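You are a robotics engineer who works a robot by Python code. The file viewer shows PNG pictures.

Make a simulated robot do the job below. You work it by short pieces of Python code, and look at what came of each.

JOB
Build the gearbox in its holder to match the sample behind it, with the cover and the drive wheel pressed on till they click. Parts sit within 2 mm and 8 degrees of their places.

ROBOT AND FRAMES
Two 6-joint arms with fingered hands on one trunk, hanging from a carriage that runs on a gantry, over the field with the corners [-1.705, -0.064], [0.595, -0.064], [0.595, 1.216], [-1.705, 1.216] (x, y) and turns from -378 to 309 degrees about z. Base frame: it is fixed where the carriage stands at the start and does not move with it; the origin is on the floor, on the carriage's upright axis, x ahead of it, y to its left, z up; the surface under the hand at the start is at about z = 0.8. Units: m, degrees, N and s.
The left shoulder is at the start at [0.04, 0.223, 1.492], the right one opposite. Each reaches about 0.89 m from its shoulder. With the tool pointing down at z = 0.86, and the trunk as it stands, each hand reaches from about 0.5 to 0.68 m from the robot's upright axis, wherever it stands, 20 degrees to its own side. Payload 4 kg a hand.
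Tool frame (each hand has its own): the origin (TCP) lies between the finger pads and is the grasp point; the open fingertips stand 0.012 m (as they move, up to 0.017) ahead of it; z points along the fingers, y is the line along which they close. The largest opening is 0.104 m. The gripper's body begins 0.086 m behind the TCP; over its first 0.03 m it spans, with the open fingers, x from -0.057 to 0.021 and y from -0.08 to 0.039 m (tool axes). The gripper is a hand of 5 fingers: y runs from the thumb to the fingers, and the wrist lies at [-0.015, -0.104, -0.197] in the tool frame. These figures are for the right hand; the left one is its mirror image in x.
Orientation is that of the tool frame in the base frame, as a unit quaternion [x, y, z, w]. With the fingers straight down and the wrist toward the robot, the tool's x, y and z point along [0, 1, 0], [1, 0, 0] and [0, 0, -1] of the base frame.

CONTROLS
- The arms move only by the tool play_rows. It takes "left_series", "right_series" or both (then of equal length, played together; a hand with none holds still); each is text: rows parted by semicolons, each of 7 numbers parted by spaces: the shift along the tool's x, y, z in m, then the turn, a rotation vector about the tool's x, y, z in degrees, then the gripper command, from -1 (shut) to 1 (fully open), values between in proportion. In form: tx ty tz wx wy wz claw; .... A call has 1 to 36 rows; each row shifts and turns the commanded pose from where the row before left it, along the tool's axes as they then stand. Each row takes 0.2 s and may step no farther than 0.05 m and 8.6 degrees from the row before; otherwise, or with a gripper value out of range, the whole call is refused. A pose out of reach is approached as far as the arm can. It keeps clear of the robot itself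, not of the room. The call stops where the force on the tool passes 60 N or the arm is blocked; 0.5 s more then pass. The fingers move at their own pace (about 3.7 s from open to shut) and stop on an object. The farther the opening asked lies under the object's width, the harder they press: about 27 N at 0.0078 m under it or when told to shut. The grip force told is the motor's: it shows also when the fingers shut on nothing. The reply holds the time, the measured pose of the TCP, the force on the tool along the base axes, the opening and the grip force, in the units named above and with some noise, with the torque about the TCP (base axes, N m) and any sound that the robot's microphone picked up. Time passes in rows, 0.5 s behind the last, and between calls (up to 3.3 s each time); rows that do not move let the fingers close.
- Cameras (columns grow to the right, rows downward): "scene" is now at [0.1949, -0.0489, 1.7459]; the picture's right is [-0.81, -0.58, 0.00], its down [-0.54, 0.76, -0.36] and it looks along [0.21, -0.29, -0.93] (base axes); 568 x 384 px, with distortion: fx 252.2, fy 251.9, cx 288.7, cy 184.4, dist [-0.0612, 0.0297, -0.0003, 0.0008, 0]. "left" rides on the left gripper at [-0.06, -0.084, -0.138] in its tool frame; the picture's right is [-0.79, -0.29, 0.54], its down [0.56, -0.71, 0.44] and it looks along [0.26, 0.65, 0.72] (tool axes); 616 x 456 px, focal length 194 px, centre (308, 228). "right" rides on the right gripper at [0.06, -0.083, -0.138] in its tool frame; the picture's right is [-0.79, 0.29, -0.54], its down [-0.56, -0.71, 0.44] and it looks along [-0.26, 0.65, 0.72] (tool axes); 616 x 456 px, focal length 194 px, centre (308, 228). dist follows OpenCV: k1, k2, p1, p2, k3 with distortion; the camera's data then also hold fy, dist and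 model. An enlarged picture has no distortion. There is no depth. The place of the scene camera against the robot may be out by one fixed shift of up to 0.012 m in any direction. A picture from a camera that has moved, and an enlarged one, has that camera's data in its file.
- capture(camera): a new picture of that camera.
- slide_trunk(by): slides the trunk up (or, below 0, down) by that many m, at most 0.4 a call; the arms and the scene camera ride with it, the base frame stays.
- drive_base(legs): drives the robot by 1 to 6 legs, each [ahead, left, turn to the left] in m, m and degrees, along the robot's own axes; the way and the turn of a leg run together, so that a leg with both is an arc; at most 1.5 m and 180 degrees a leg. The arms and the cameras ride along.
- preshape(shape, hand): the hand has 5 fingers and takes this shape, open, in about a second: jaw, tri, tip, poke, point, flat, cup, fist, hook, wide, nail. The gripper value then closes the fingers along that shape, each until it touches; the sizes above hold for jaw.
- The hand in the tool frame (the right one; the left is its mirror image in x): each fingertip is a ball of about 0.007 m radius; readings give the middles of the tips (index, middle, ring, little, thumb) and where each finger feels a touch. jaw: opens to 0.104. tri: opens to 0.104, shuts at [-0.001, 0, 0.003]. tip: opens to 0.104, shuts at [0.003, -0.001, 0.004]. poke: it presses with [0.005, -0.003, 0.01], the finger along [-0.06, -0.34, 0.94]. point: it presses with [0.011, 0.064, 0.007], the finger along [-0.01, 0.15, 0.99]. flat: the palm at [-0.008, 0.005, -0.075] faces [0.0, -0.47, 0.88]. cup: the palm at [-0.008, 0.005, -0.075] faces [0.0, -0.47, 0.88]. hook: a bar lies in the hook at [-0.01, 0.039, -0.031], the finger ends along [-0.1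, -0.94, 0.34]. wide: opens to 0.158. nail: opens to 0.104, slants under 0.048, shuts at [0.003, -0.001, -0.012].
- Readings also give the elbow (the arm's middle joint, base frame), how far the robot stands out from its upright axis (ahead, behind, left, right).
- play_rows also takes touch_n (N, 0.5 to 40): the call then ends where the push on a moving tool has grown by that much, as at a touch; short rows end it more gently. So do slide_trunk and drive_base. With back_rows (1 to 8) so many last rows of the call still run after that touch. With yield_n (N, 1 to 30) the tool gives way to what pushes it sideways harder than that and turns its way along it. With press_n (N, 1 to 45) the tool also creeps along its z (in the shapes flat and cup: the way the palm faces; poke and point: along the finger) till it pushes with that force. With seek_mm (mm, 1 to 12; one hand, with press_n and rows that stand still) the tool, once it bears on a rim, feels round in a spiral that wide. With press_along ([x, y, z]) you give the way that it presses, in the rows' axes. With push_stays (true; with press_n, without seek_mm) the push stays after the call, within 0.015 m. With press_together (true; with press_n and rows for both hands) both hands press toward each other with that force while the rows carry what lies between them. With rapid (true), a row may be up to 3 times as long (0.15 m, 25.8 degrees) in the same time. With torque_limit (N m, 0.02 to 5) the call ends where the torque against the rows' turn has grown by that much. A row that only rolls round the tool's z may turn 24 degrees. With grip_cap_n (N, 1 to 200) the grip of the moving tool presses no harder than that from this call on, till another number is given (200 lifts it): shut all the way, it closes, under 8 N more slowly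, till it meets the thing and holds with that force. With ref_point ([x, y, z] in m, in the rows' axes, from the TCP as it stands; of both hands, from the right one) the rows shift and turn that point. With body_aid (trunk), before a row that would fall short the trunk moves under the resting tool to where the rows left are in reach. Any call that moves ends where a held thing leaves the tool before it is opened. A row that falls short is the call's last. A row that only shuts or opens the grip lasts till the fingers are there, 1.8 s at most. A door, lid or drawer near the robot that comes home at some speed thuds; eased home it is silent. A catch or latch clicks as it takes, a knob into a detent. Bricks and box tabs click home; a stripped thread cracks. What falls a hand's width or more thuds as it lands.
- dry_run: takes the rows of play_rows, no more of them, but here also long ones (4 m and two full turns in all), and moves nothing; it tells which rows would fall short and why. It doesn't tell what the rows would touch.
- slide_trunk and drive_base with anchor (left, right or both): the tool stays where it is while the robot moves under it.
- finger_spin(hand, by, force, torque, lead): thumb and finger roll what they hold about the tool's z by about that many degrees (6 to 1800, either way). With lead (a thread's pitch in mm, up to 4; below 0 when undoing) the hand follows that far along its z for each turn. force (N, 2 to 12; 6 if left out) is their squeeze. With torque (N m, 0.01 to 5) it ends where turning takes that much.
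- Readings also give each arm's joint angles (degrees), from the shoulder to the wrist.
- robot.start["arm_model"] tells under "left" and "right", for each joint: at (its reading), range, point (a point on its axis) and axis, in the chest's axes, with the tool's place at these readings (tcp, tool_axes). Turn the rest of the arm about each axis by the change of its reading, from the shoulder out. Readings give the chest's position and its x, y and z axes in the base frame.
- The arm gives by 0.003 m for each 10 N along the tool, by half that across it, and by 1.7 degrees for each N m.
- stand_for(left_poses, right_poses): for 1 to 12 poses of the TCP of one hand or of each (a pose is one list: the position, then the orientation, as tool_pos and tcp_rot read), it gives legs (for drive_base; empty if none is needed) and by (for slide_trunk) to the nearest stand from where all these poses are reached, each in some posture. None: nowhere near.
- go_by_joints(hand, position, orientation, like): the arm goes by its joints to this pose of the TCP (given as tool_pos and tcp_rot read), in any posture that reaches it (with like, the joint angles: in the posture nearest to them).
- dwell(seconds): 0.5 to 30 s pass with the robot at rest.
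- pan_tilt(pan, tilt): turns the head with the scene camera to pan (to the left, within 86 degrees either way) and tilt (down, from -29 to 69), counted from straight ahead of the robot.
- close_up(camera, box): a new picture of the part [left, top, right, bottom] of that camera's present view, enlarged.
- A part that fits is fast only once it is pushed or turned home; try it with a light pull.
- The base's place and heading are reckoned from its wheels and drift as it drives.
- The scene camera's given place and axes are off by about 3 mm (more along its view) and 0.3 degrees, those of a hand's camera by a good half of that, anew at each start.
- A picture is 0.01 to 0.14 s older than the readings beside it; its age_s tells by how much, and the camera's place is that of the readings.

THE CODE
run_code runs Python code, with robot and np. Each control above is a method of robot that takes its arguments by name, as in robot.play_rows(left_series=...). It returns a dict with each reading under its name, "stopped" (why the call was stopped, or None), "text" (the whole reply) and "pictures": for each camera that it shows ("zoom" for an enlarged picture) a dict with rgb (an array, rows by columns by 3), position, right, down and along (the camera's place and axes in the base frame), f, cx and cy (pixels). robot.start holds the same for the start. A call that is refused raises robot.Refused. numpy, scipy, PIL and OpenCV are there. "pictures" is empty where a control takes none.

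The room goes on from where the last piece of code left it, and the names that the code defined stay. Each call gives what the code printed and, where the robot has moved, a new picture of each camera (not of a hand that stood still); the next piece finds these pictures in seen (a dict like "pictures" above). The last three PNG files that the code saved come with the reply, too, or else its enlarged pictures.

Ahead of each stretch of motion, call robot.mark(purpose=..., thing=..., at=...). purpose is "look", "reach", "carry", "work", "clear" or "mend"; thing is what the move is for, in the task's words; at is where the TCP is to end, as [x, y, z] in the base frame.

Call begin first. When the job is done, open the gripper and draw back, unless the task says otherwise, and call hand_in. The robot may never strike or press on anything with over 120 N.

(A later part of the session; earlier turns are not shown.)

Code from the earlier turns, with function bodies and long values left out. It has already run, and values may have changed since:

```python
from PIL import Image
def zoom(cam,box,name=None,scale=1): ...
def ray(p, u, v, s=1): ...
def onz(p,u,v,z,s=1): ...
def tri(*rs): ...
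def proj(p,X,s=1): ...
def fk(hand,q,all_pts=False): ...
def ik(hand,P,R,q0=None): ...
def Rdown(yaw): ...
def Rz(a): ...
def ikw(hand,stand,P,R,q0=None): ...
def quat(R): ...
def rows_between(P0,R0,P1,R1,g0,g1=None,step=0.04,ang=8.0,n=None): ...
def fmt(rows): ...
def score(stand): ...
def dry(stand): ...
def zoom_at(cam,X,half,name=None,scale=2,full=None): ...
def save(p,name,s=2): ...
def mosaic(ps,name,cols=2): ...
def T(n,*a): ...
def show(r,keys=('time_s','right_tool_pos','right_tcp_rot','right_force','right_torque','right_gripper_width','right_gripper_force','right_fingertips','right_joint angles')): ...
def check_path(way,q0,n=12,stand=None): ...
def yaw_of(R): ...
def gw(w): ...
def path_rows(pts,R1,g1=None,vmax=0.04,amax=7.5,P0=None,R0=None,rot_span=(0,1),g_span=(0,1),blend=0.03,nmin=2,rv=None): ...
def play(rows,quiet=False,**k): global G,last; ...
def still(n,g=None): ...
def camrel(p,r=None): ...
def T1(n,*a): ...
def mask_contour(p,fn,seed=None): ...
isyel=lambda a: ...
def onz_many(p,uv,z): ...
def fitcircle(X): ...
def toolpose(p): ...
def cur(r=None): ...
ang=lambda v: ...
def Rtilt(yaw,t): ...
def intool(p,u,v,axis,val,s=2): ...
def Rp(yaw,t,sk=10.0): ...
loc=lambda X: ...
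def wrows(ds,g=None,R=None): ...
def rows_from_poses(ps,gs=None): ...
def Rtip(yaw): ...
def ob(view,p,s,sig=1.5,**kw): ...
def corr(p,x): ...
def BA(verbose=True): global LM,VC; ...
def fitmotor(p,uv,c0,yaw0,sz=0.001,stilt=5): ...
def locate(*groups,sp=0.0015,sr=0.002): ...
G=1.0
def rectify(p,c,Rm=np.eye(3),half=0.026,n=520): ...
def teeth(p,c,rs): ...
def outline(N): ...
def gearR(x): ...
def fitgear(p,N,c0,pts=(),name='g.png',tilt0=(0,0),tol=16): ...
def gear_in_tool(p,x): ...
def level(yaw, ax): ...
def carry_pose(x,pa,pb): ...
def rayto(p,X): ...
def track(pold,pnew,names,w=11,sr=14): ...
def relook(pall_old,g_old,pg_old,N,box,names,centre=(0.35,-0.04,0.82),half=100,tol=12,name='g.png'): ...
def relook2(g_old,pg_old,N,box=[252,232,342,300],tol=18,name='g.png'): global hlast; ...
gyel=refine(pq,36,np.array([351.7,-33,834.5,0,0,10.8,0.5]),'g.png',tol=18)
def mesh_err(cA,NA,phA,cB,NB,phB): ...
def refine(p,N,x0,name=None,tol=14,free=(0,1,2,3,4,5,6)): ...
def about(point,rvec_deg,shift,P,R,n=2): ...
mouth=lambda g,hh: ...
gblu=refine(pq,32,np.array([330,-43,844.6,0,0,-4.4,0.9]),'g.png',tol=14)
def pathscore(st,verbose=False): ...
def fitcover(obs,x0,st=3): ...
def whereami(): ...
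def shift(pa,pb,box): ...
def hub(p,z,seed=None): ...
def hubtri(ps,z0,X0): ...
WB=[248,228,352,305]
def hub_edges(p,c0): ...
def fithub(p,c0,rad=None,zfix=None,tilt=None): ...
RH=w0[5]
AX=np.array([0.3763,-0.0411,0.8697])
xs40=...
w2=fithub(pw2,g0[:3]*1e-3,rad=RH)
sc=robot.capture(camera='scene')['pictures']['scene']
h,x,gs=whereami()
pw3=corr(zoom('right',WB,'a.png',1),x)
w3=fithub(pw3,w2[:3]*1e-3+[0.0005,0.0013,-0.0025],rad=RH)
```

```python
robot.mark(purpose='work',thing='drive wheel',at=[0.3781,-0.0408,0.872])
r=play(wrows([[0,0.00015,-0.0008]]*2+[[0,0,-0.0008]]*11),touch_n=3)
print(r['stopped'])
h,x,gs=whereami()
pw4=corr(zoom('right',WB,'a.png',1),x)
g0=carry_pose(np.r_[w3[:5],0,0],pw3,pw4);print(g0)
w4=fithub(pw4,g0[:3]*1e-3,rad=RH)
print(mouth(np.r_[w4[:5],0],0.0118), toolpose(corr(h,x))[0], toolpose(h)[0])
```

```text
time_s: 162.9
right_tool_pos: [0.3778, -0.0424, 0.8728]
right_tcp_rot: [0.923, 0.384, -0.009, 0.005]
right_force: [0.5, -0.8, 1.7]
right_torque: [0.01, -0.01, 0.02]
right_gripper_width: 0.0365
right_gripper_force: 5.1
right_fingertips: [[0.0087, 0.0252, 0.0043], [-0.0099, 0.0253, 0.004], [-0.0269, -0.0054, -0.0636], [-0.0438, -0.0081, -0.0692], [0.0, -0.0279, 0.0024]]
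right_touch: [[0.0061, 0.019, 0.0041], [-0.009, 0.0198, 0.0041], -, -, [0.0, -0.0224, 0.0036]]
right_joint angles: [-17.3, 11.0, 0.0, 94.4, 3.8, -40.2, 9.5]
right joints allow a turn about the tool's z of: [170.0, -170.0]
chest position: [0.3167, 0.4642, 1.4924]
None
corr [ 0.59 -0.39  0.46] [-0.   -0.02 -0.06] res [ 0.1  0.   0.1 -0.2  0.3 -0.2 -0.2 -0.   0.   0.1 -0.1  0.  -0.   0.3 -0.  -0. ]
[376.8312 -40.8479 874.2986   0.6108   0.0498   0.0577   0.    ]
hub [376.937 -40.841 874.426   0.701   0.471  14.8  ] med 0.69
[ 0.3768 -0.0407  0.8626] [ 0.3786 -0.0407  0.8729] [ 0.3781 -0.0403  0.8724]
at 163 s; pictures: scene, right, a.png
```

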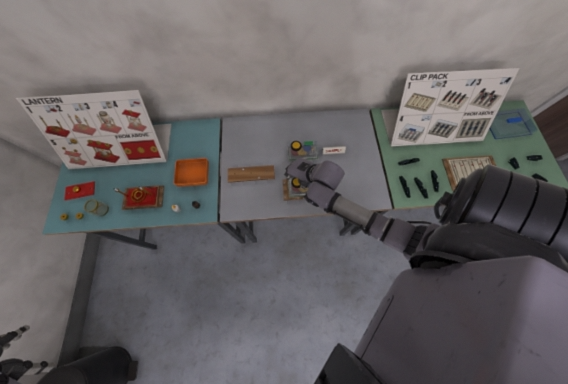

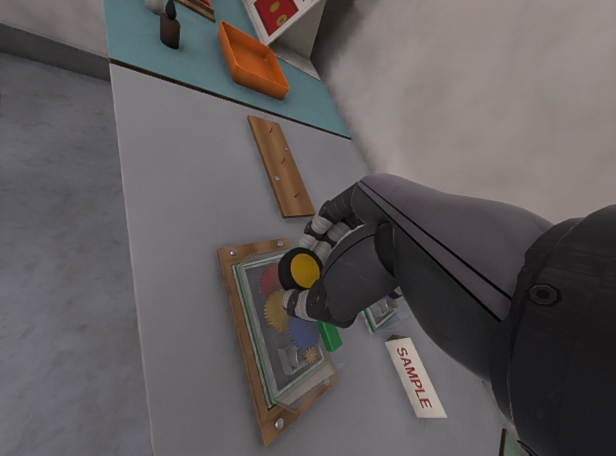

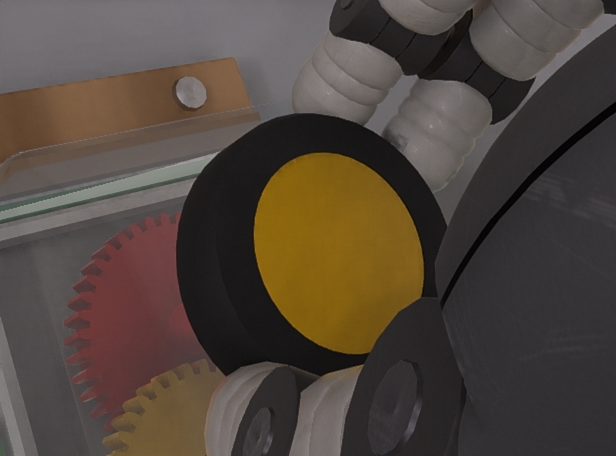

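```python
robot.mark(purpose='work',thing='drive wheel',at=[0.3783,-0.0408,0.8705])
r=play(wrows([[0,0,-0.0006]]*6)+still(2),touch_n=7)
print(r['stopped'], [l for l in r['text'].split('\n') if 'hear' in l or 'mean' in l])
h,x,gs=whereami()
pw5=corr(zoom('right',WB,'a.png',1),x)
g0=carry_pose(np.r_[w4[:5],0,0],pw4,pw5);print(g0)
w5=fithub(pw5,g0[:3]*1e-3,rad=RH)
print(mouth(np.r_[w5[:5],0],0.0118), toolpose(corr(h,x))[0], toolpose(h)[0])
```

```text
time_s: 164.7
right_tool_pos: [0.3777, -0.0419, 0.8697]
right_tcp_rot: [0.923, 0.384, -0.009, 0.005]
right_force: [-0.5, 0.2, 5.2]
right_mean force: [-0.48, 0.28, 5.78]
right_torque: [0.06, 0.03, -0.02]
right_gripper_width: 0.0365
right_gripper_force: 4.9
right_fingertips: [[0.0081, 0.0243, 0.0041], [-0.0099, 0.0242, 0.0035], [-0.0269, -0.0054, -0.0636], [-0.0438, -0.0081, -0.0692], [0.0, -0.0279, 0.0024]]
right_touch: [[0.0057, 0.0194, 0.0041], [-0.0089, 0.0193, 0.0046], -, -, [0.0, -0.0215, 0.0017]]
right_joint angles: [-17.2, 10.9, 0.0, 93.9, 3.7, -39.9, 9.4]
right joints allow a turn about the tool's z of: [170.0, -170.0]
chest position: [0.3166, 0.4641, 1.4924]
heard: snap
None ['left_mean force: [0.2, 0.19, -0.04]', 'right_mean force: [-0.48, 0.28, 5.78]', 'heard: snap']
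corr [ 1.55 -2.11  0.41] [-0.03 -0.02 -0.04] res [-0.  -0.1  0.2 -0.1  0.2  0.1 -0.2  0.   0.1 -0.1 -0.3 -0.1  0.2  0.1  0.1  0. ]
[377.0996 -41.1129 872.7639   0.806    0.5452  -0.0131   0.    ]
hub [376.973 -40.958 873.451   1.185   0.894  14.8  ] med 0.67
[ 0.3768 -0.0407  0.8617] [ 0.3787 -0.041   0.8712] [ 0.3772 -0.0388  0.8707]
at 165 s; pictures: scene, a.png
```

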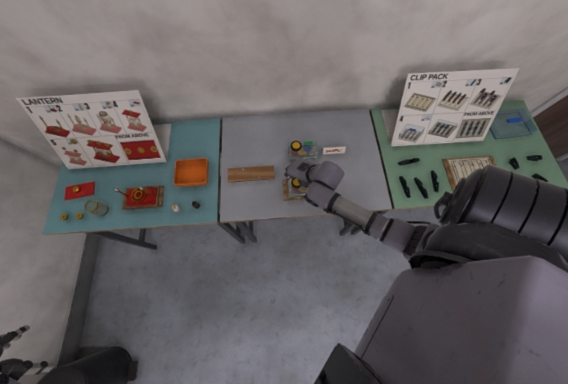

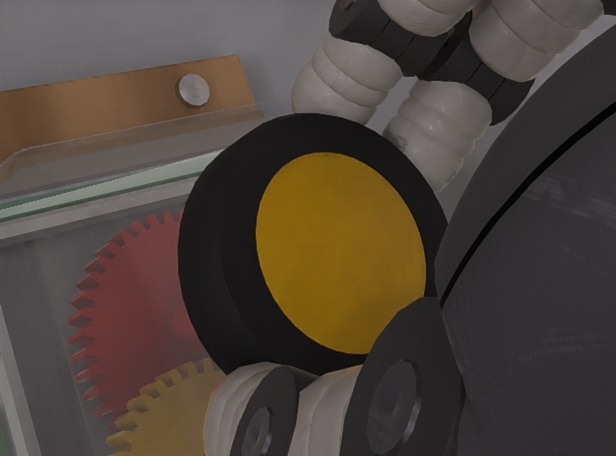

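```python
pb=zoom('right',[240,250,320,310])
robot.mark(purpose='work',thing='drive wheel',at=[0.3783,-0.0408,0.8735])
r=play(wrows([[0,0,0.0009]]*5)+still(3))
print(r['stopped'], [l for l in r['text'].split('\n') if 'hear' in l or 'mean' in l])
h,x,gs=whereami()
pw6=corr(zoom('right',WB,'a.png',1),x)
g0=carry_pose(np.r_[w5[:5],0,0],pw5,pw6);print(g0)
w6=fithub(pw6,g0[:3]*1e-3,rad=RH)
print(mouth(np.r_[w6[:5],0],0.0118), toolpose(corr(h,x))[0], toolpose(h)[0])
pa=zoom('right',[240,250,320,310])
Image.fromarray(np.hstack([pb['rgb'],pa['rgb']])).save('b.png')
Image.fromarray(np.hstack([pw5['rgb'],pw6['rgb']])).save('a.png')
```

```text
time_s: 166.4
right_tool_pos: [0.3779, -0.0423, 0.8733]
right_tcp_rot: [0.924, 0.382, -0.009, 0.004]
right_force: [0.0, -0.2, -0.1]
right_mean force: [0.03, -0.25, -0.19]
right_torque: [-0.03, -0.04, 0.01]
right_gripper_width: 0.0363
right_gripper_force: 4.6
right_fingertips: [[0.0079, 0.0255, 0.0032], [-0.0097, 0.0244, 0.004], [-0.0269, -0.0054, -0.0636], [-0.0438, -0.0081, -0.0692], [0.0, -0.0279, 0.0024]]
right_touch: [[0.0055, 0.0188, 0.0038], [-0.0091, 0.0186, 0.0036], -, -, [0.0004, -0.022, 0.0026]]
right_joint angles: [-17.4, 11.0, 0.0, 94.4, 3.8, -40.2, 9.5]
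right joints allow a turn about the tool's z of: [170.0, -170.0]
chest position: [0.3167, 0.4643, 1.4923]
None ['left_mean force: [0.04, 0.15, -0.15]', 'right_mean force: [0.03, -0.25, -0.19]']
corr [0.07 0.26 1.27] [-0.02  0.   -0.05] res [-0.1  0.1  0.1  0.1  0.1 -0.2 -0.  -0.1  0.1 -0.1 -0.3  0.   0.3  0.3 -0.   0.1]
[376.5417 -40.469  875.0285   1.1949   0.7313  -0.0153   0.    ]
hub [376.677 -40.567 873.947   0.436   0.743  14.8  ] med 0.66
[ 0.3765 -0.0405  0.8621] [ 0.3783 -0.0405  0.8728] [ 0.3783 -0.0407  0.8715]
at 166 s; pictures: scene, b.png, a.png
```

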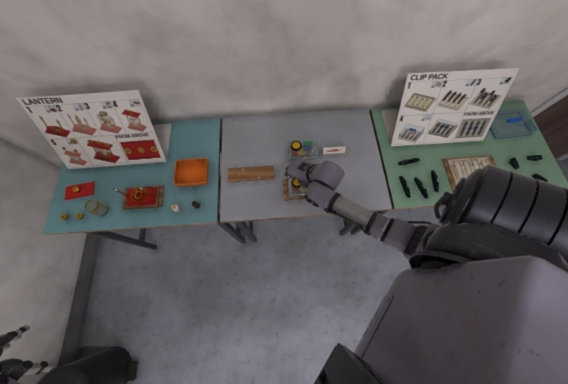

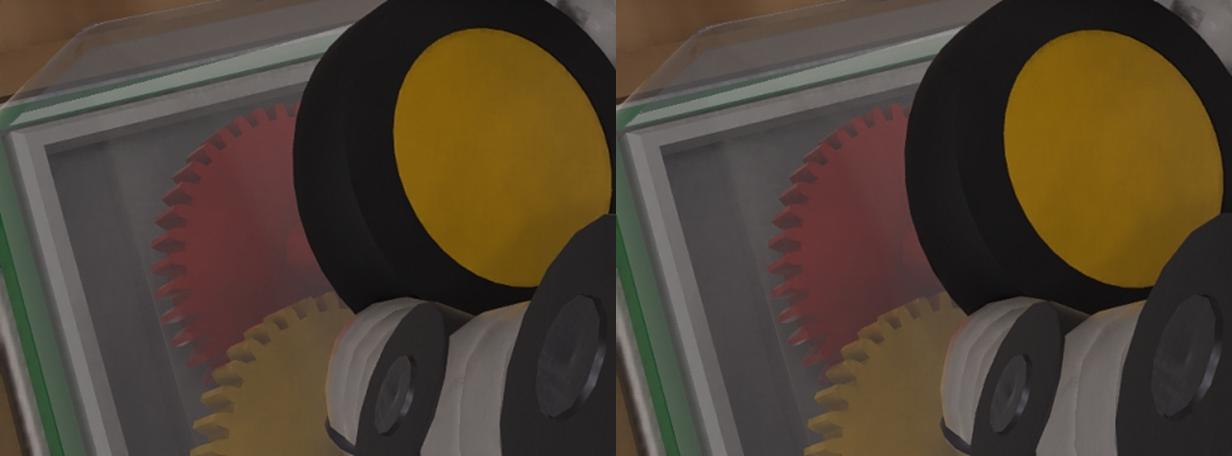

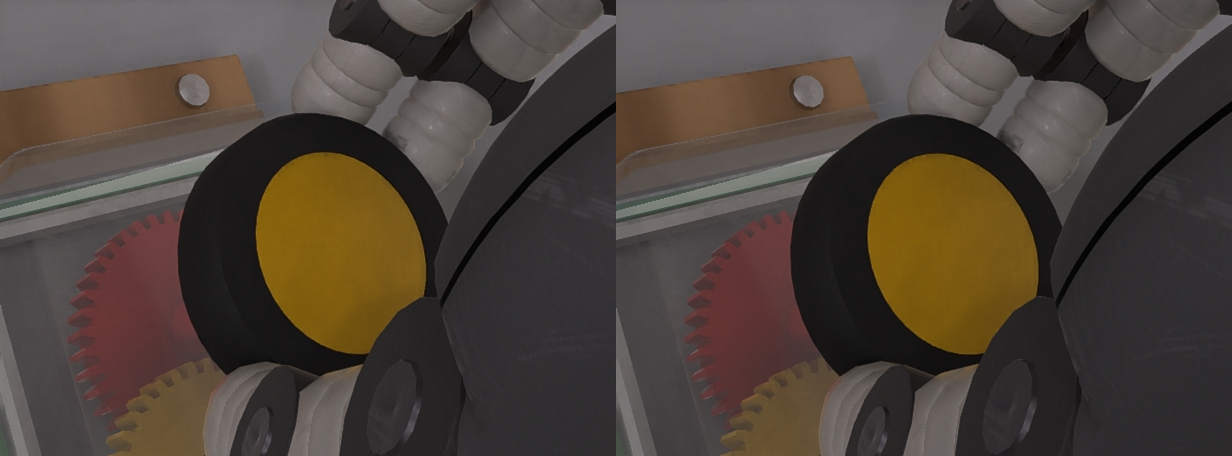

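```python
robot.mark(purpose='work',thing='drive wheel',at=[0.3783,-0.0408,0.875])
r=play(wrows([[0,0,0.0007]]*3)+still(3))
print(r['stopped'], [l for l in r['text'].split('\n') if 'hear' in l or 'mean' in l])
h,x,gs=whereami()
pw7=corr(zoom('right',WB,'a.png',1),x)
g0=carry_pose(np.r_[w6[:5],0,0],pw6,pw7);print(g0)
w7=fithub(pw7,g0[:3]*1e-3,rad=RH)
print(mouth(np.r_[w7[:5],0],0.0118), toolpose(corr(h,x))[0], toolpose(h)[0])
pc=zoom('right',[240,250,320,310])
Image.fromarray(np.hstack([pa['rgb'],pc['rgb']])).save('b.png')
import cv2
def shift(A,B,box):
    l,t,r_,b=box
    a=cv2.cvtColor(A['rgb'],cv2.COLOR_RGB2GRAY).astype(np.float32);b_=cv2.cvtColor(B['rgb'],cv2.COLOR_RGB2GRAY).astype(np.float32)
    T=A['rgb'][t:b,l:r_].astype(np.float32);m=14
    l2,t2=max(l-m,0),max(t-m,0)
    S=B['rgb'][t2:b+m,l2:r_+m].astype(np.float32)
    res=cv2.matchTemplate(S,T,cv2.TM_CCOEFF_NORMED);_,mx,_,(u,v)=cv2.minMaxLoc(res)
    du=dv=0
    if 0<u<res.shape[1]-1: du=0.5*(res[v,u-1]-res[v,u+1])/(res[v,u-1]-2*res[v,u]+res[v,u+1])
    if 0<v<res.shape[0]-1: dv=0.5*(res[v-1,u]-res[v+1,u])/(res[v-1,u]-2*res[v,u]+res[v+1,u])
    return np.round([u+du+l2-l,v+dv+t2-t,mx],2)
for nm,bx in dict(screw=(170,68,218,112),red=(64,250,120,370),yellow=(110,370,195,440),housing=(20,175,150,235),hub=(245,170,300,300)).items():
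    print(nm,shift(pw6,pw7,bx))
Image.fromarray(np.hstack([pw6['rgb'],pw7['rgb']])).save('a.png')
```

```text
time_s: 167.7
right_tool_pos: [0.3776, -0.0424, 0.8746]
right_tcp_rot: [0.924, 0.383, -0.009, 0.005]
right_force: [-0.2, 0.0, -0.7]
right_mean force: [-0.36, -0.26, -0.4]
right_torque: [-0.01, 0.01, 0.01]
right_gripper_width: 0.0363
right_gripper_force: 5.1
right_fingertips: [[0.0079, 0.0255, 0.0032], [-0.0097, 0.0244, 0.004], [-0.0269, -0.0054, -0.0636], [-0.0438, -0.0081, -0.0692], [0.0, -0.0279, 0.0024]]
right_touch: [[0.0057, 0.0199, 0.0039], [-0.0084, 0.0191, 0.0041], -, -, [0.0006, -0.0217, 0.0029]]
right_joint angles: [-17.5, 11.1, 0.0, 94.9, 3.8, -40.6, 9.6]
right joints allow a turn about the tool's z of: [170.0, -170.0]
chest position: [0.3166, 0.4643, 1.4923]
None ['left_mean force: [-0.13, 0.22, 0.18]', 'right_mean force: [-0.36, -0.26, -0.4]']
corr [ 1.77 -0.67  1.21] [-0.04  0.   -0.  ] res [ 0.2  0.1  0.2  0.  -0.2  0.   0.2 -0.1 -0.1  0.  -0.3  0.   0.4 -0.1  0.   0.1]
[376.9675 -40.706  876.297    0.4756   0.824   -0.0124   0.    ]
hub [376.962 -40.71  876.289   0.406   0.869  14.8  ] med 0.67
[ 0.3768 -0.0406  0.8645] [ 0.3786 -0.0406  0.8751] [ 0.3768 -0.0399  0.8739]
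screw [-5.03  4.8   0.99]
red [0.44 0.31 0.97]
yellow [-2.84  5.01  0.93]
housing [2.47 3.05 0.98]
hub [-0.12  0.1   1.  ]
at 168 s; pictures: scene, b.png, a.png
```

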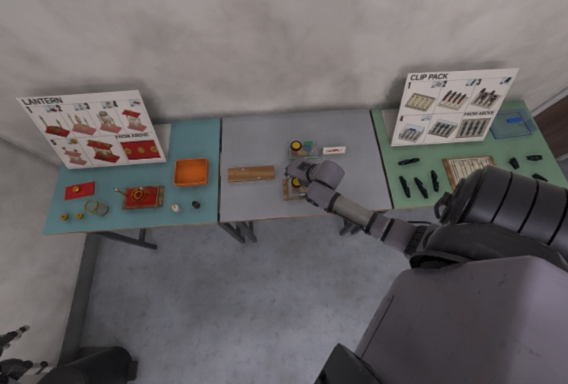

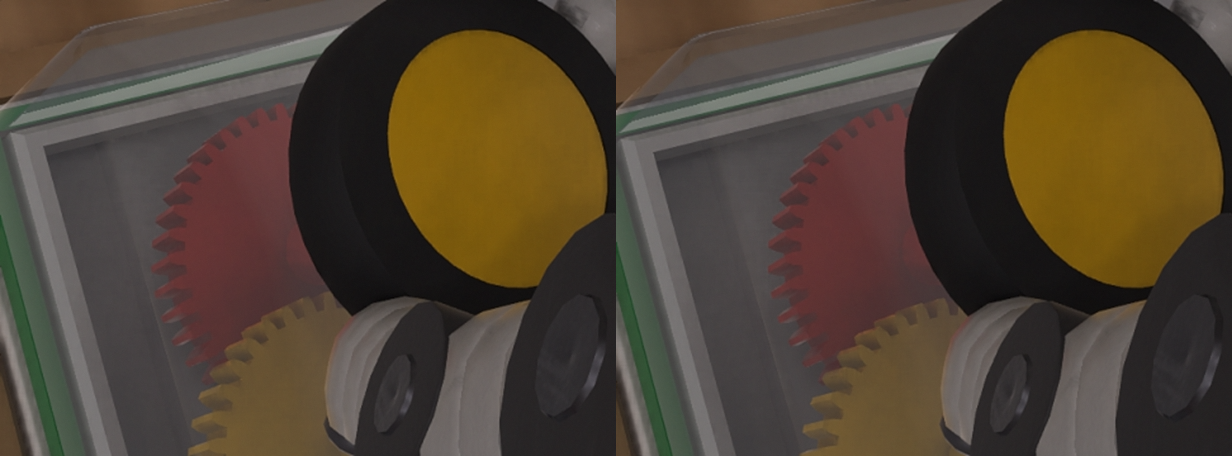

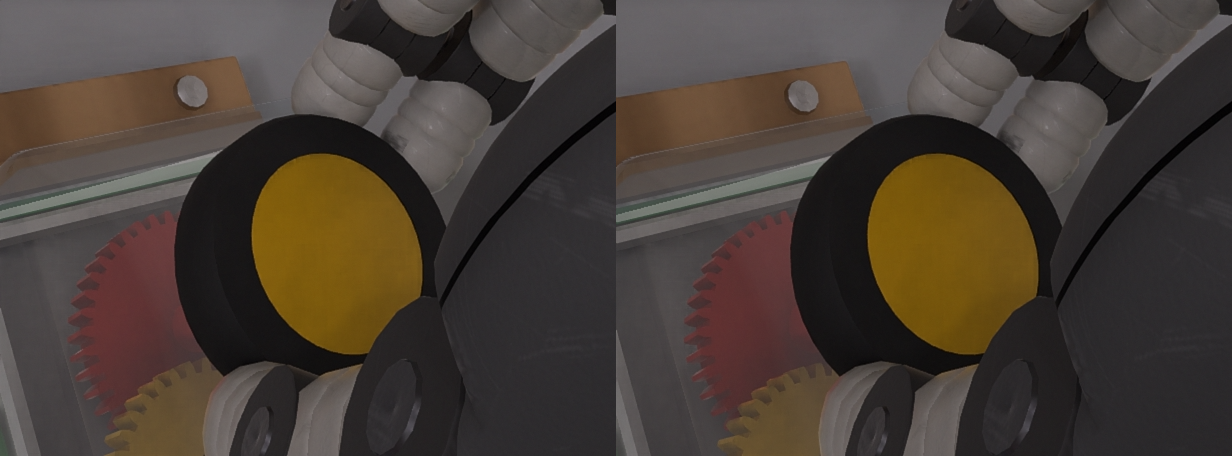

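```python
robot.mark(purpose='work',thing='drive wheel',at=[0.3783,-0.0408,0.872])
r=play(wrows([[0,0,-0.00095]]*4),touch_n=3)
print(r['stopped'], [l for l in r['text'].split('\n') if 'hear' in l or 'mean' in l])
h,x,gs=whereami()
pw8=corr(zoom('right',WB,'a.png',1),x)
g0=carry_pose(np.r_[w7[:5],0,0],pw7,pw8);print(g0)
w8=fithub(pw8,g0[:3]*1e-3,rad=RH)
print(mouth(np.r_[w8[:5],0],0.0118), toolpose(corr(h,x))[0], toolpose(h)[0])
for nm,bx in dict(screw=(170,68,218,112),red=(64,250,120,370),yellow=(110,370,195,440),housing=(20,175,150,235),hub=(245,170,300,300)).items():
    print(nm,shift(pw5,pw8,bx))
```

```text
time_s: 168.9
right_tool_pos: [0.3776, -0.0411, 0.8722]
right_tcp_rot: [0.924, 0.382, -0.009, 0.006]
right_force: [0.4, 0.6, 0.6]
right_torque: [0.0, 0.05, 0.0]
right_gripper_width: 0.036
right_gripper_force: 5.5
right_fingertips: [[0.0083, 0.024, 0.004], [-0.0097, 0.0244, 0.004], [-0.0269, -0.0054, -0.0636], [-0.0438, -0.0081, -0.0692], [0.0, -0.0279, 0.0024]]
right_touch: [[0.0045, 0.0189, 0.0035], [-0.0085, 0.019, 0.0039], -, -, [-0.0013, -0.0217, 0.0024]]
right_joint angles: [-17.3, 11.0, 0.0, 94.2, 3.8, -40.1, 9.5]
right joints allow a turn about the tool's z of: [170.0, -170.0]
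chest position: [0.3166, 0.4643, 1.4924]
None []
corr [ 1.12 -0.14  1.13] [ 0.01 -0.04 -0.09] res [ 0.1 -0.   0.2 -0.2  0.5 -0.4 -0.3  0.1  0.  -0.2 -0.3  0.2 -0.2  0.3  0.2 -0.1]
[376.6431 -40.4702 873.14     0.2796   0.8551   0.0566   0.    ]
hub [376.493 -40.171 873.523   0.02    0.673  14.8  ] med 0.72
[ 0.3764 -0.0402  0.8617] [ 0.3783 -0.0404  0.872 ] [ 0.3772 -0.0402  0.8709]
screw [-0.27 -0.46  0.98]
red [ 1.71 -0.76  0.97]
yellow [-0.56 -2.71  0.96]
housing [ 3.35 -1.88  0.99]
hub [-4.6   3.08  0.99]
at 169 s; pictures: scene, right, a.png
```

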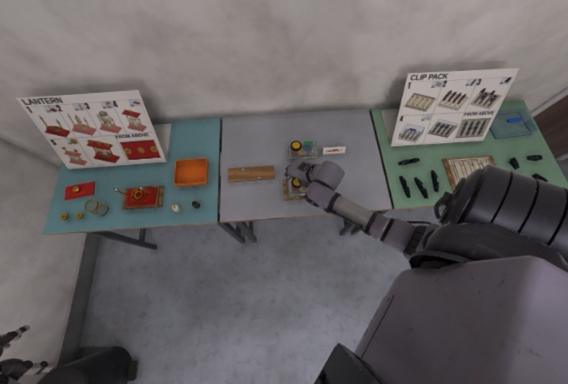

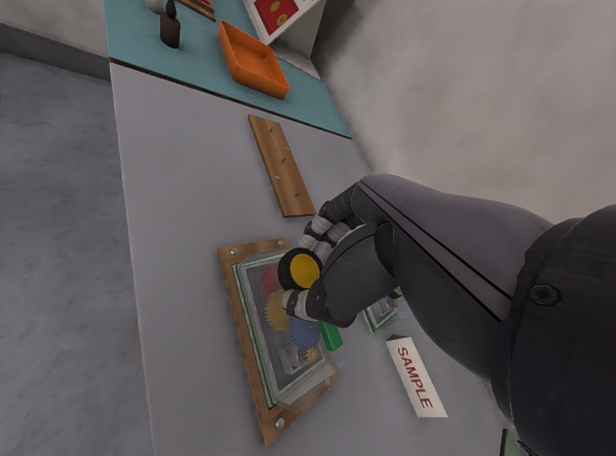

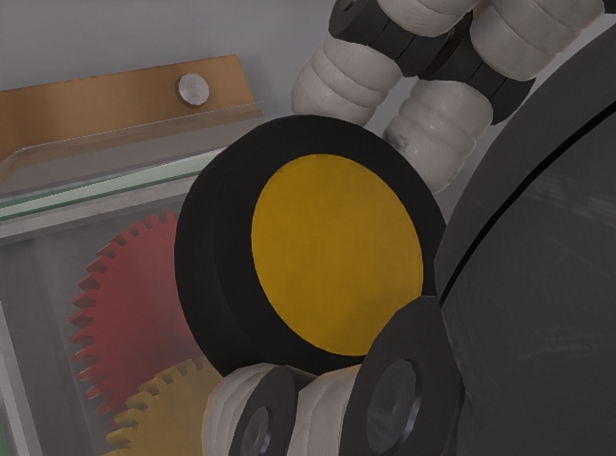

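```python
P,R=cur()
g1=gw(0.056)
Gs=G; G=g1
end=[0.23,0.03,1.01]
rows=still(4,g1)+path_rows([P+[0,0,0.085],end],R,g1=gw(0.09),vmax=0.035,P0=P,R0=R,blend=0.05,g_span=(0.3,0.9))
G=Gs
d=robot.dry_run(right_series=fmt(rows));print(d['text'] if isinstance(d,dict) else d,len(rows))
```

```text
every row is in reach
right fingertips at the last pose, as now bent (base frame): [[0.253, 0.018, 1.006], [0.24, 0.005, 1.006], [0.208, 0.014, 1.075], [0.195, 0.005, 1.08], [0.211, 0.049, 1.007]] 14
at 169 s; pictures: scene
```

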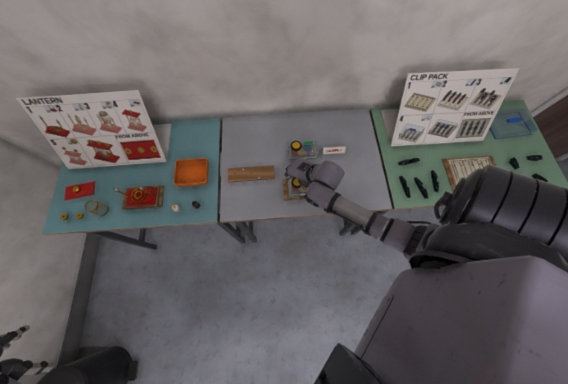

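```python
robot.mark(purpose='clear',thing='drive wheel',at=end)
r=play(still(1,g1)+rows)
print(r['stopped'])
sc=robot.capture(camera='scene')['pictures']['scene']
za=zoom_at('scene',[0.33,-0.045,0.84],30,'a.png',full=sc)
zb=zoom_at('scene',[0.32,-0.205,0.835],30,'b.png',full=sc)
hh=robot.capture(camera='right')['pictures']['right']
zc=zoom_at('right',[0.33,-0.045,0.84],75,'c.png',full=hh)
```

```text
time_s: 173.6
right_tool_pos: [0.2309, 0.0294, 1.0092]
right_tcp_rot: [0.924, 0.383, -0.009, 0.007]
right_force: [-0.7, 0.3, 0.7]
right_torque: [0.02, -0.02, -0.04]
right_gripper_width: 0.0913
right_gripper_force: 0.1
right_fingertips: [[0.0108, 0.0504, 0.004], [-0.0097, 0.0521, 0.0042], [-0.0254, -0.0067, -0.0564], [-0.0426, -0.0099, -0.0625], [-0.0005, -0.0529, 0.003]]
right_joint angles: [-64.2, 50.1, 0.0, 125.6, -20.9, -33.2, 71.1]
right joints allow a turn about the tool's z of: [110.0, 0.0]
chest position: [0.3168, 0.4644, 1.4923]
None
at 174 s; pictures: scene, right, a.png, b.png, c.png
```

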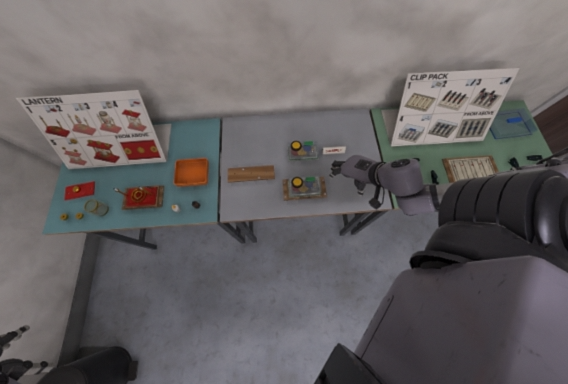

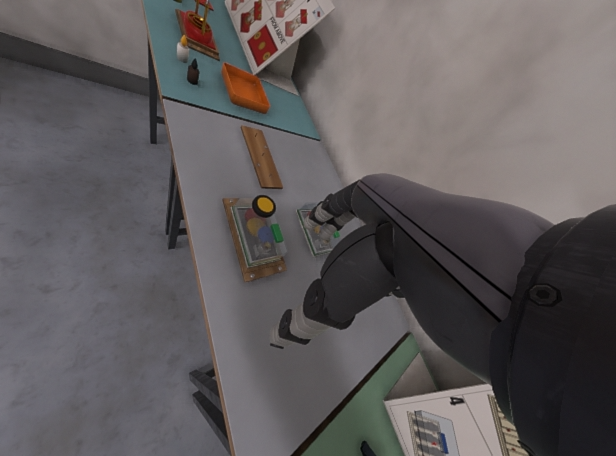

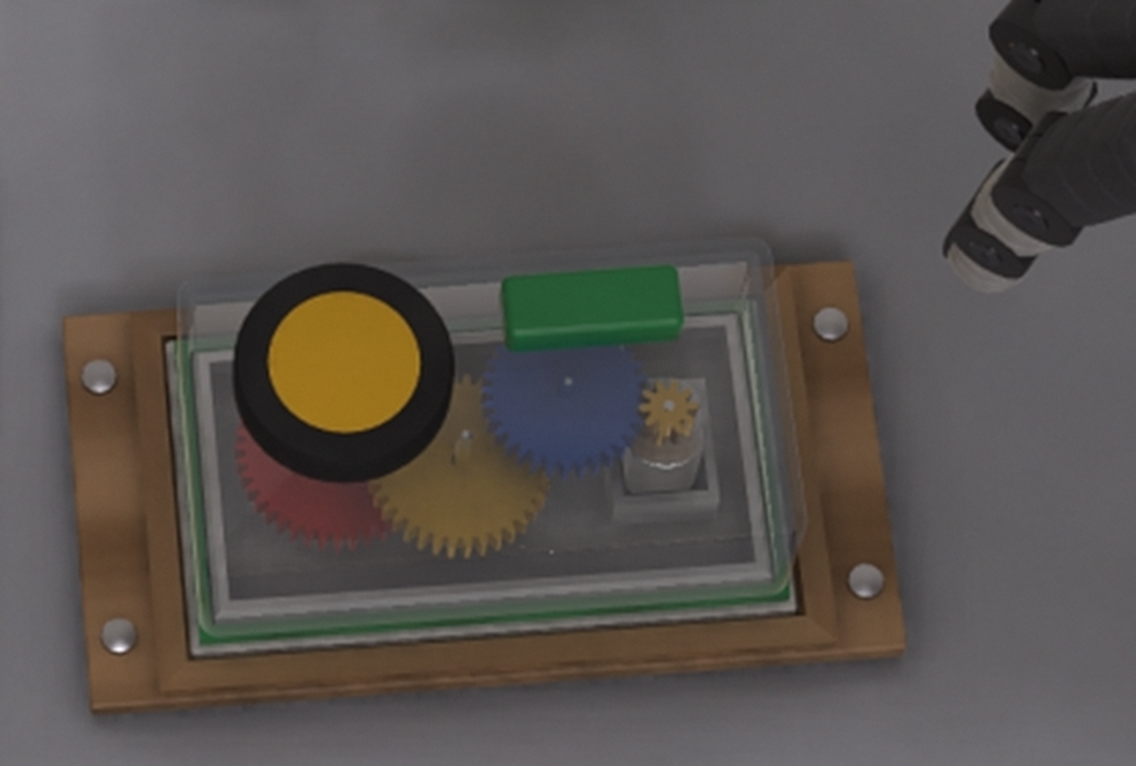

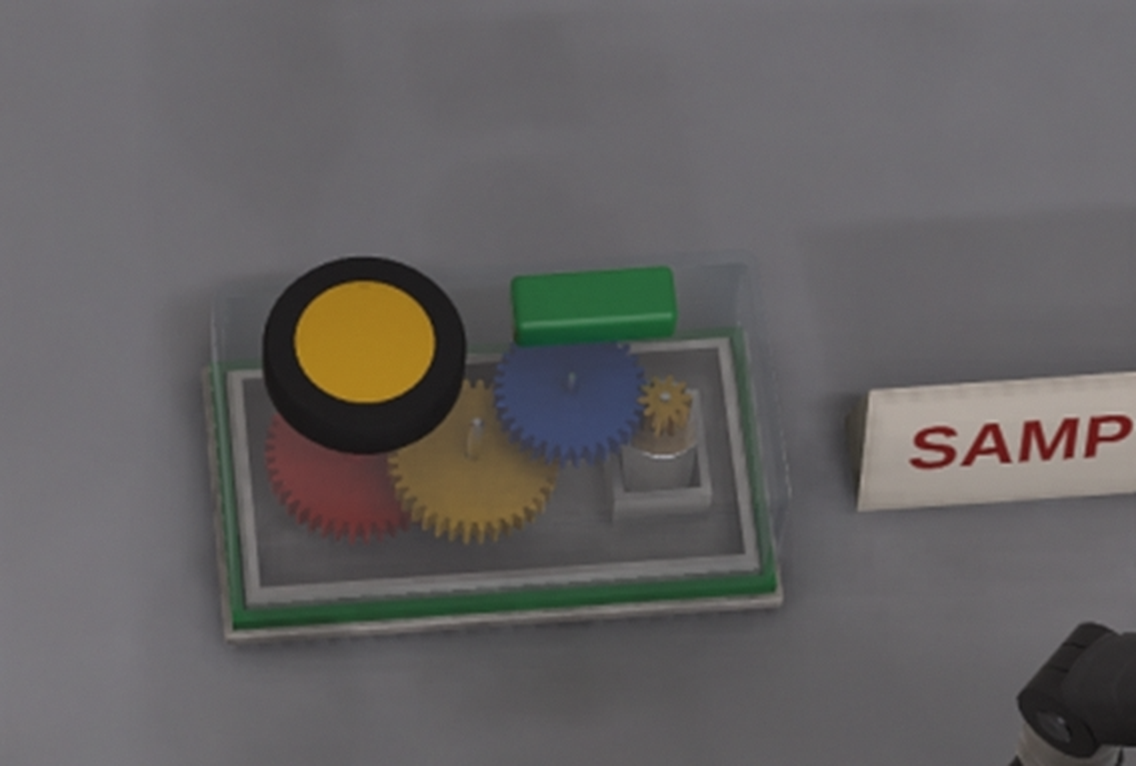

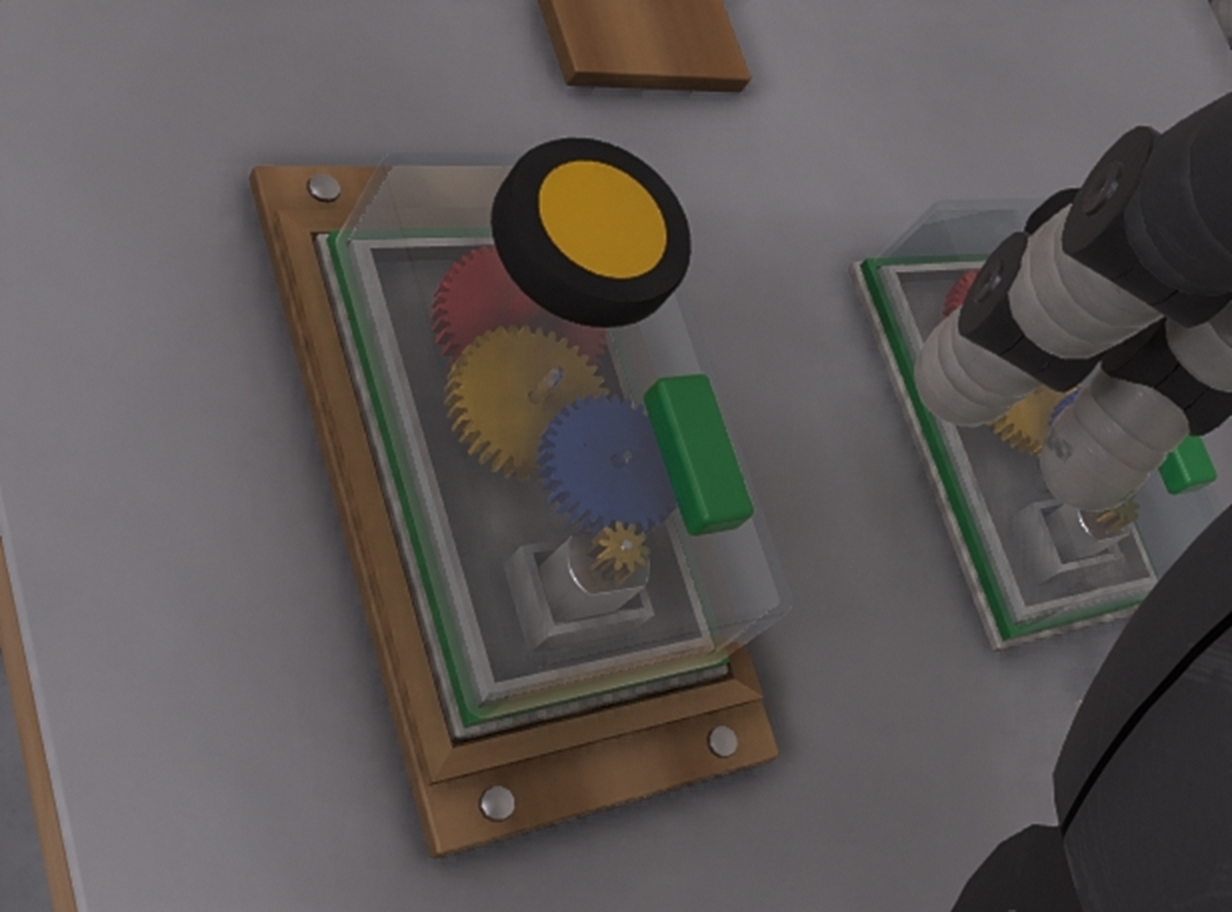

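```python
def ov(p,pts,name,lines=[]):
    im=cv2.resize(p['rgb'],None,fx=2,fy=2,interpolation=cv2.INTER_CUBIC).copy()
    for n,X in pts.items():
        u,v=proj(p,np.array(X),2)[0]
        cv2.drawMarker(im,(int(round(u)),int(round(v))),(255,0,255),cv2.MARKER_CROSS,9,1)
    Image.fromarray(im).save(name)
names=['sc1','sc2','sc3','sc4','plMM','plMP','plPM','plPP','rMM','rMP','rPM','rPP','pb','py']
ov(corr(za,xs40),{n:LM[n] for n in names},'a.png')
ov(zc,{n:LM[n] for n in names},'c.png')
```

```text
at 174 s; pictures: a.png, c.png
```

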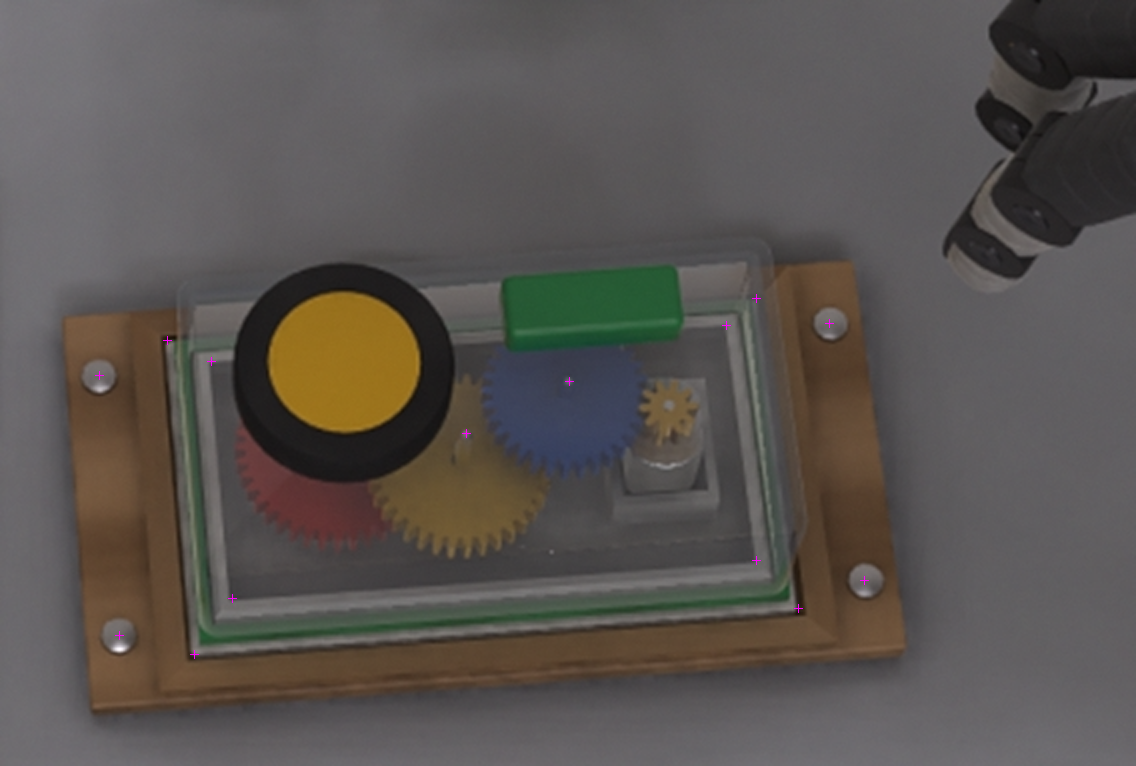

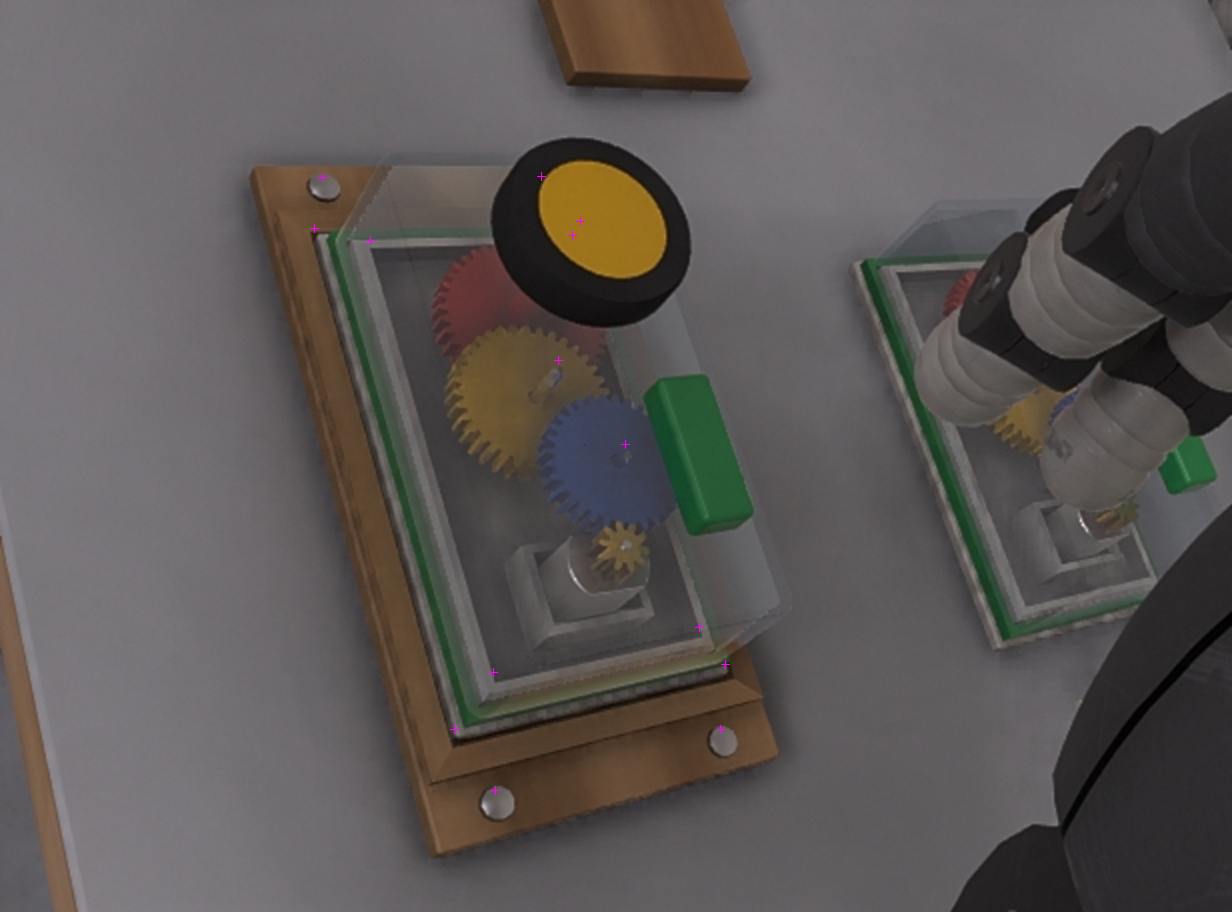

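```python
xc_=locate((zc,dict(sc2=(324,187),sc3=(723,741),sc4=(498,803),plMP=(455,740),plPP=(315,236),rMP=(495,684),rPP=(371,249),pb=(627,455),py=(558,372))),sp=0.003)
zcc=corr(zc,xc_);zaa=corr(za,xs40);zbb=corr(zb,xs40)
Xw=hubtri([zaa,zcc],0.8735,np.array([0.3763,-0.041]))
off=np.mean([LM['s_'+k]-LM[k] for k in('rMP','rPM','rPP')],0);print('off',off)
print('sample hub at same rel. height',hub(zbb,Xw[2]+off[2],tuple(map(float,proj(zbb,Xw+off)[0])))[0]-off[:2])
def circ(c,r): 
    t=np.linspace(0,2*np.pi,90);return np.c_[r*np.cos(t),r*np.sin(t),0*t]+c
def ov2(p,o,name):
    im=cv2.resize(p['rgb'],None,fx=2,fy=2,interpolation=cv2.INTER_CUBIC).copy()
    Ls=[circ(np.r_[LM['pr'][:2],0.8259],0.021),circ(np.r_[LM['py'][:2],gyel[2]*1e-3],0.019),circ(np.r_[LM['pb'][:2],gblu[2]*1e-3],0.017),circ(Xw,RH*1e-3),
        np.array([[0.307,-0.061,0.864],[0.341,-0.061,0.864],[0.341,-0.049,0.864],[0.307,-0.049,0.864]]),circ(LM['s_m']-off,0.001)]
    for L in Ls: cv2.polylines(im,[(proj(p,L+o,2)*16).round().astype(np.int32)],True,(255,0,255),1,cv2.LINE_AA,4)
    Image.fromarray(im).save(name)
ov2(zaa,0,'a.png');ov2(zbb,off,'b.png');ov2(zcc,0,'c.png')
```

```text
corr [ 2.63 -0.48 -0.01] [ 0.01 -0.01  0.01] res [-0.3 -0.3 -0.5 -0.2 -0.7 -0.3  0.2  0.5  0.1  0.4 -0.   0.1 -0.1  0.8 -0.2  0.   1.  -1. ]
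[ 0.3765 -0.041   0.8736] [0.0355 0.0355] [np.float64(14.84), np.float64(14.82)]
off [-0.0097 -0.1595 -0.006 ]
sample hub at same rel. height [ 0.3766 -0.041 ]
at 174 s; pictures: a.png, b.png, c.png
```

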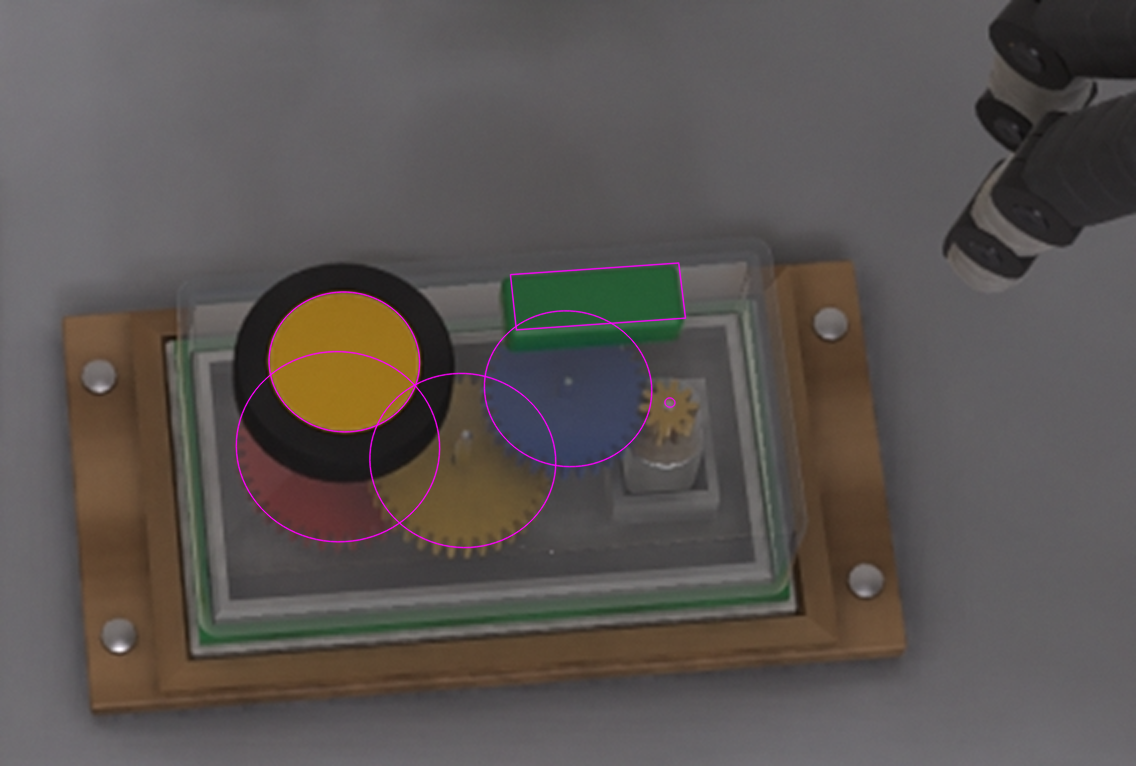

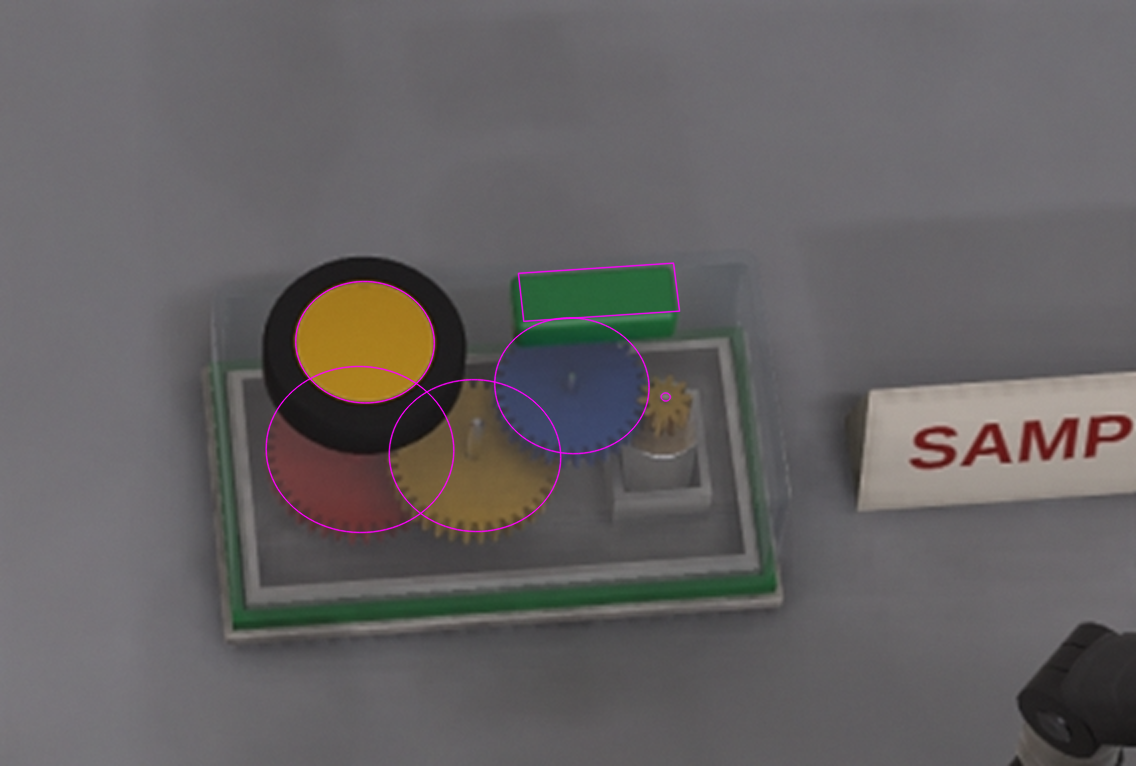

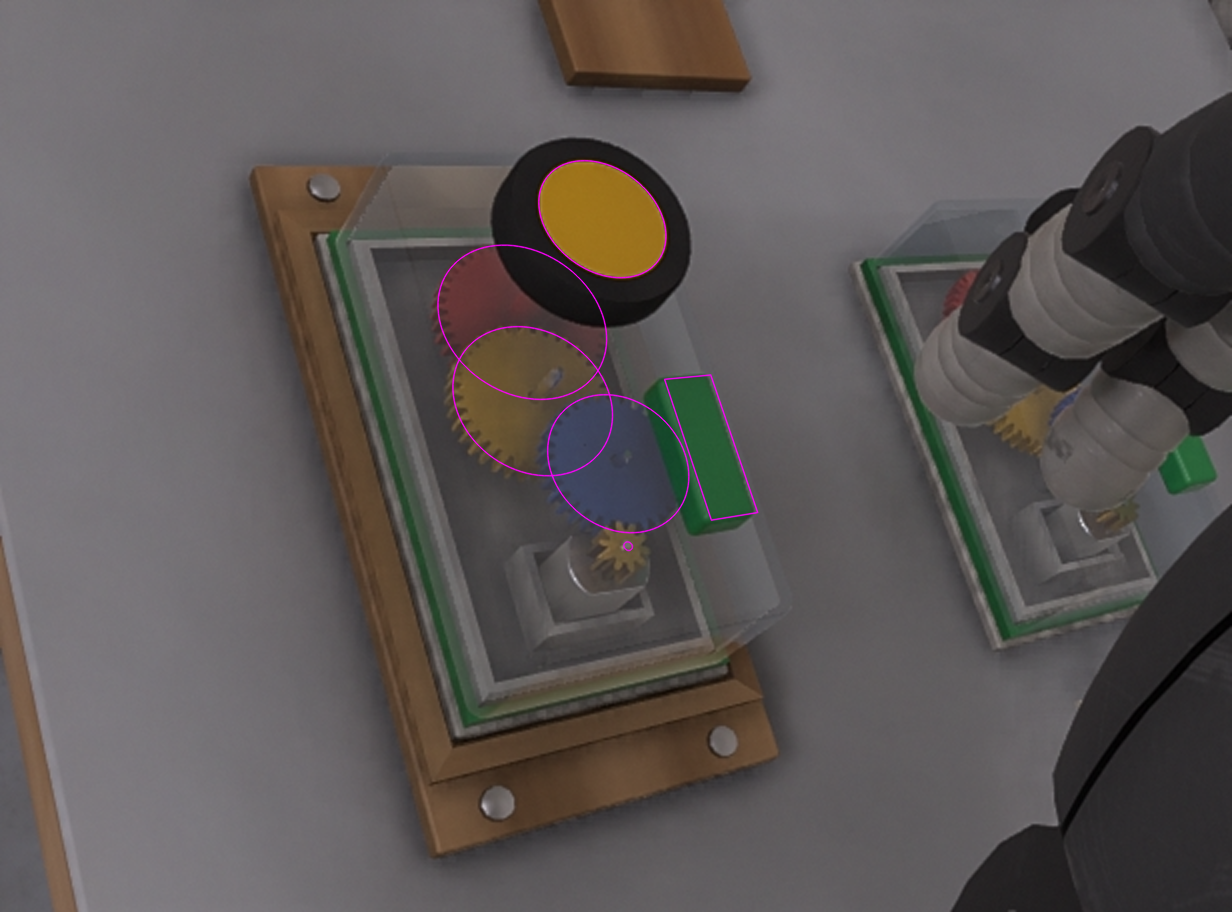

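Request:
hand_in()

```text
Handed in.
```

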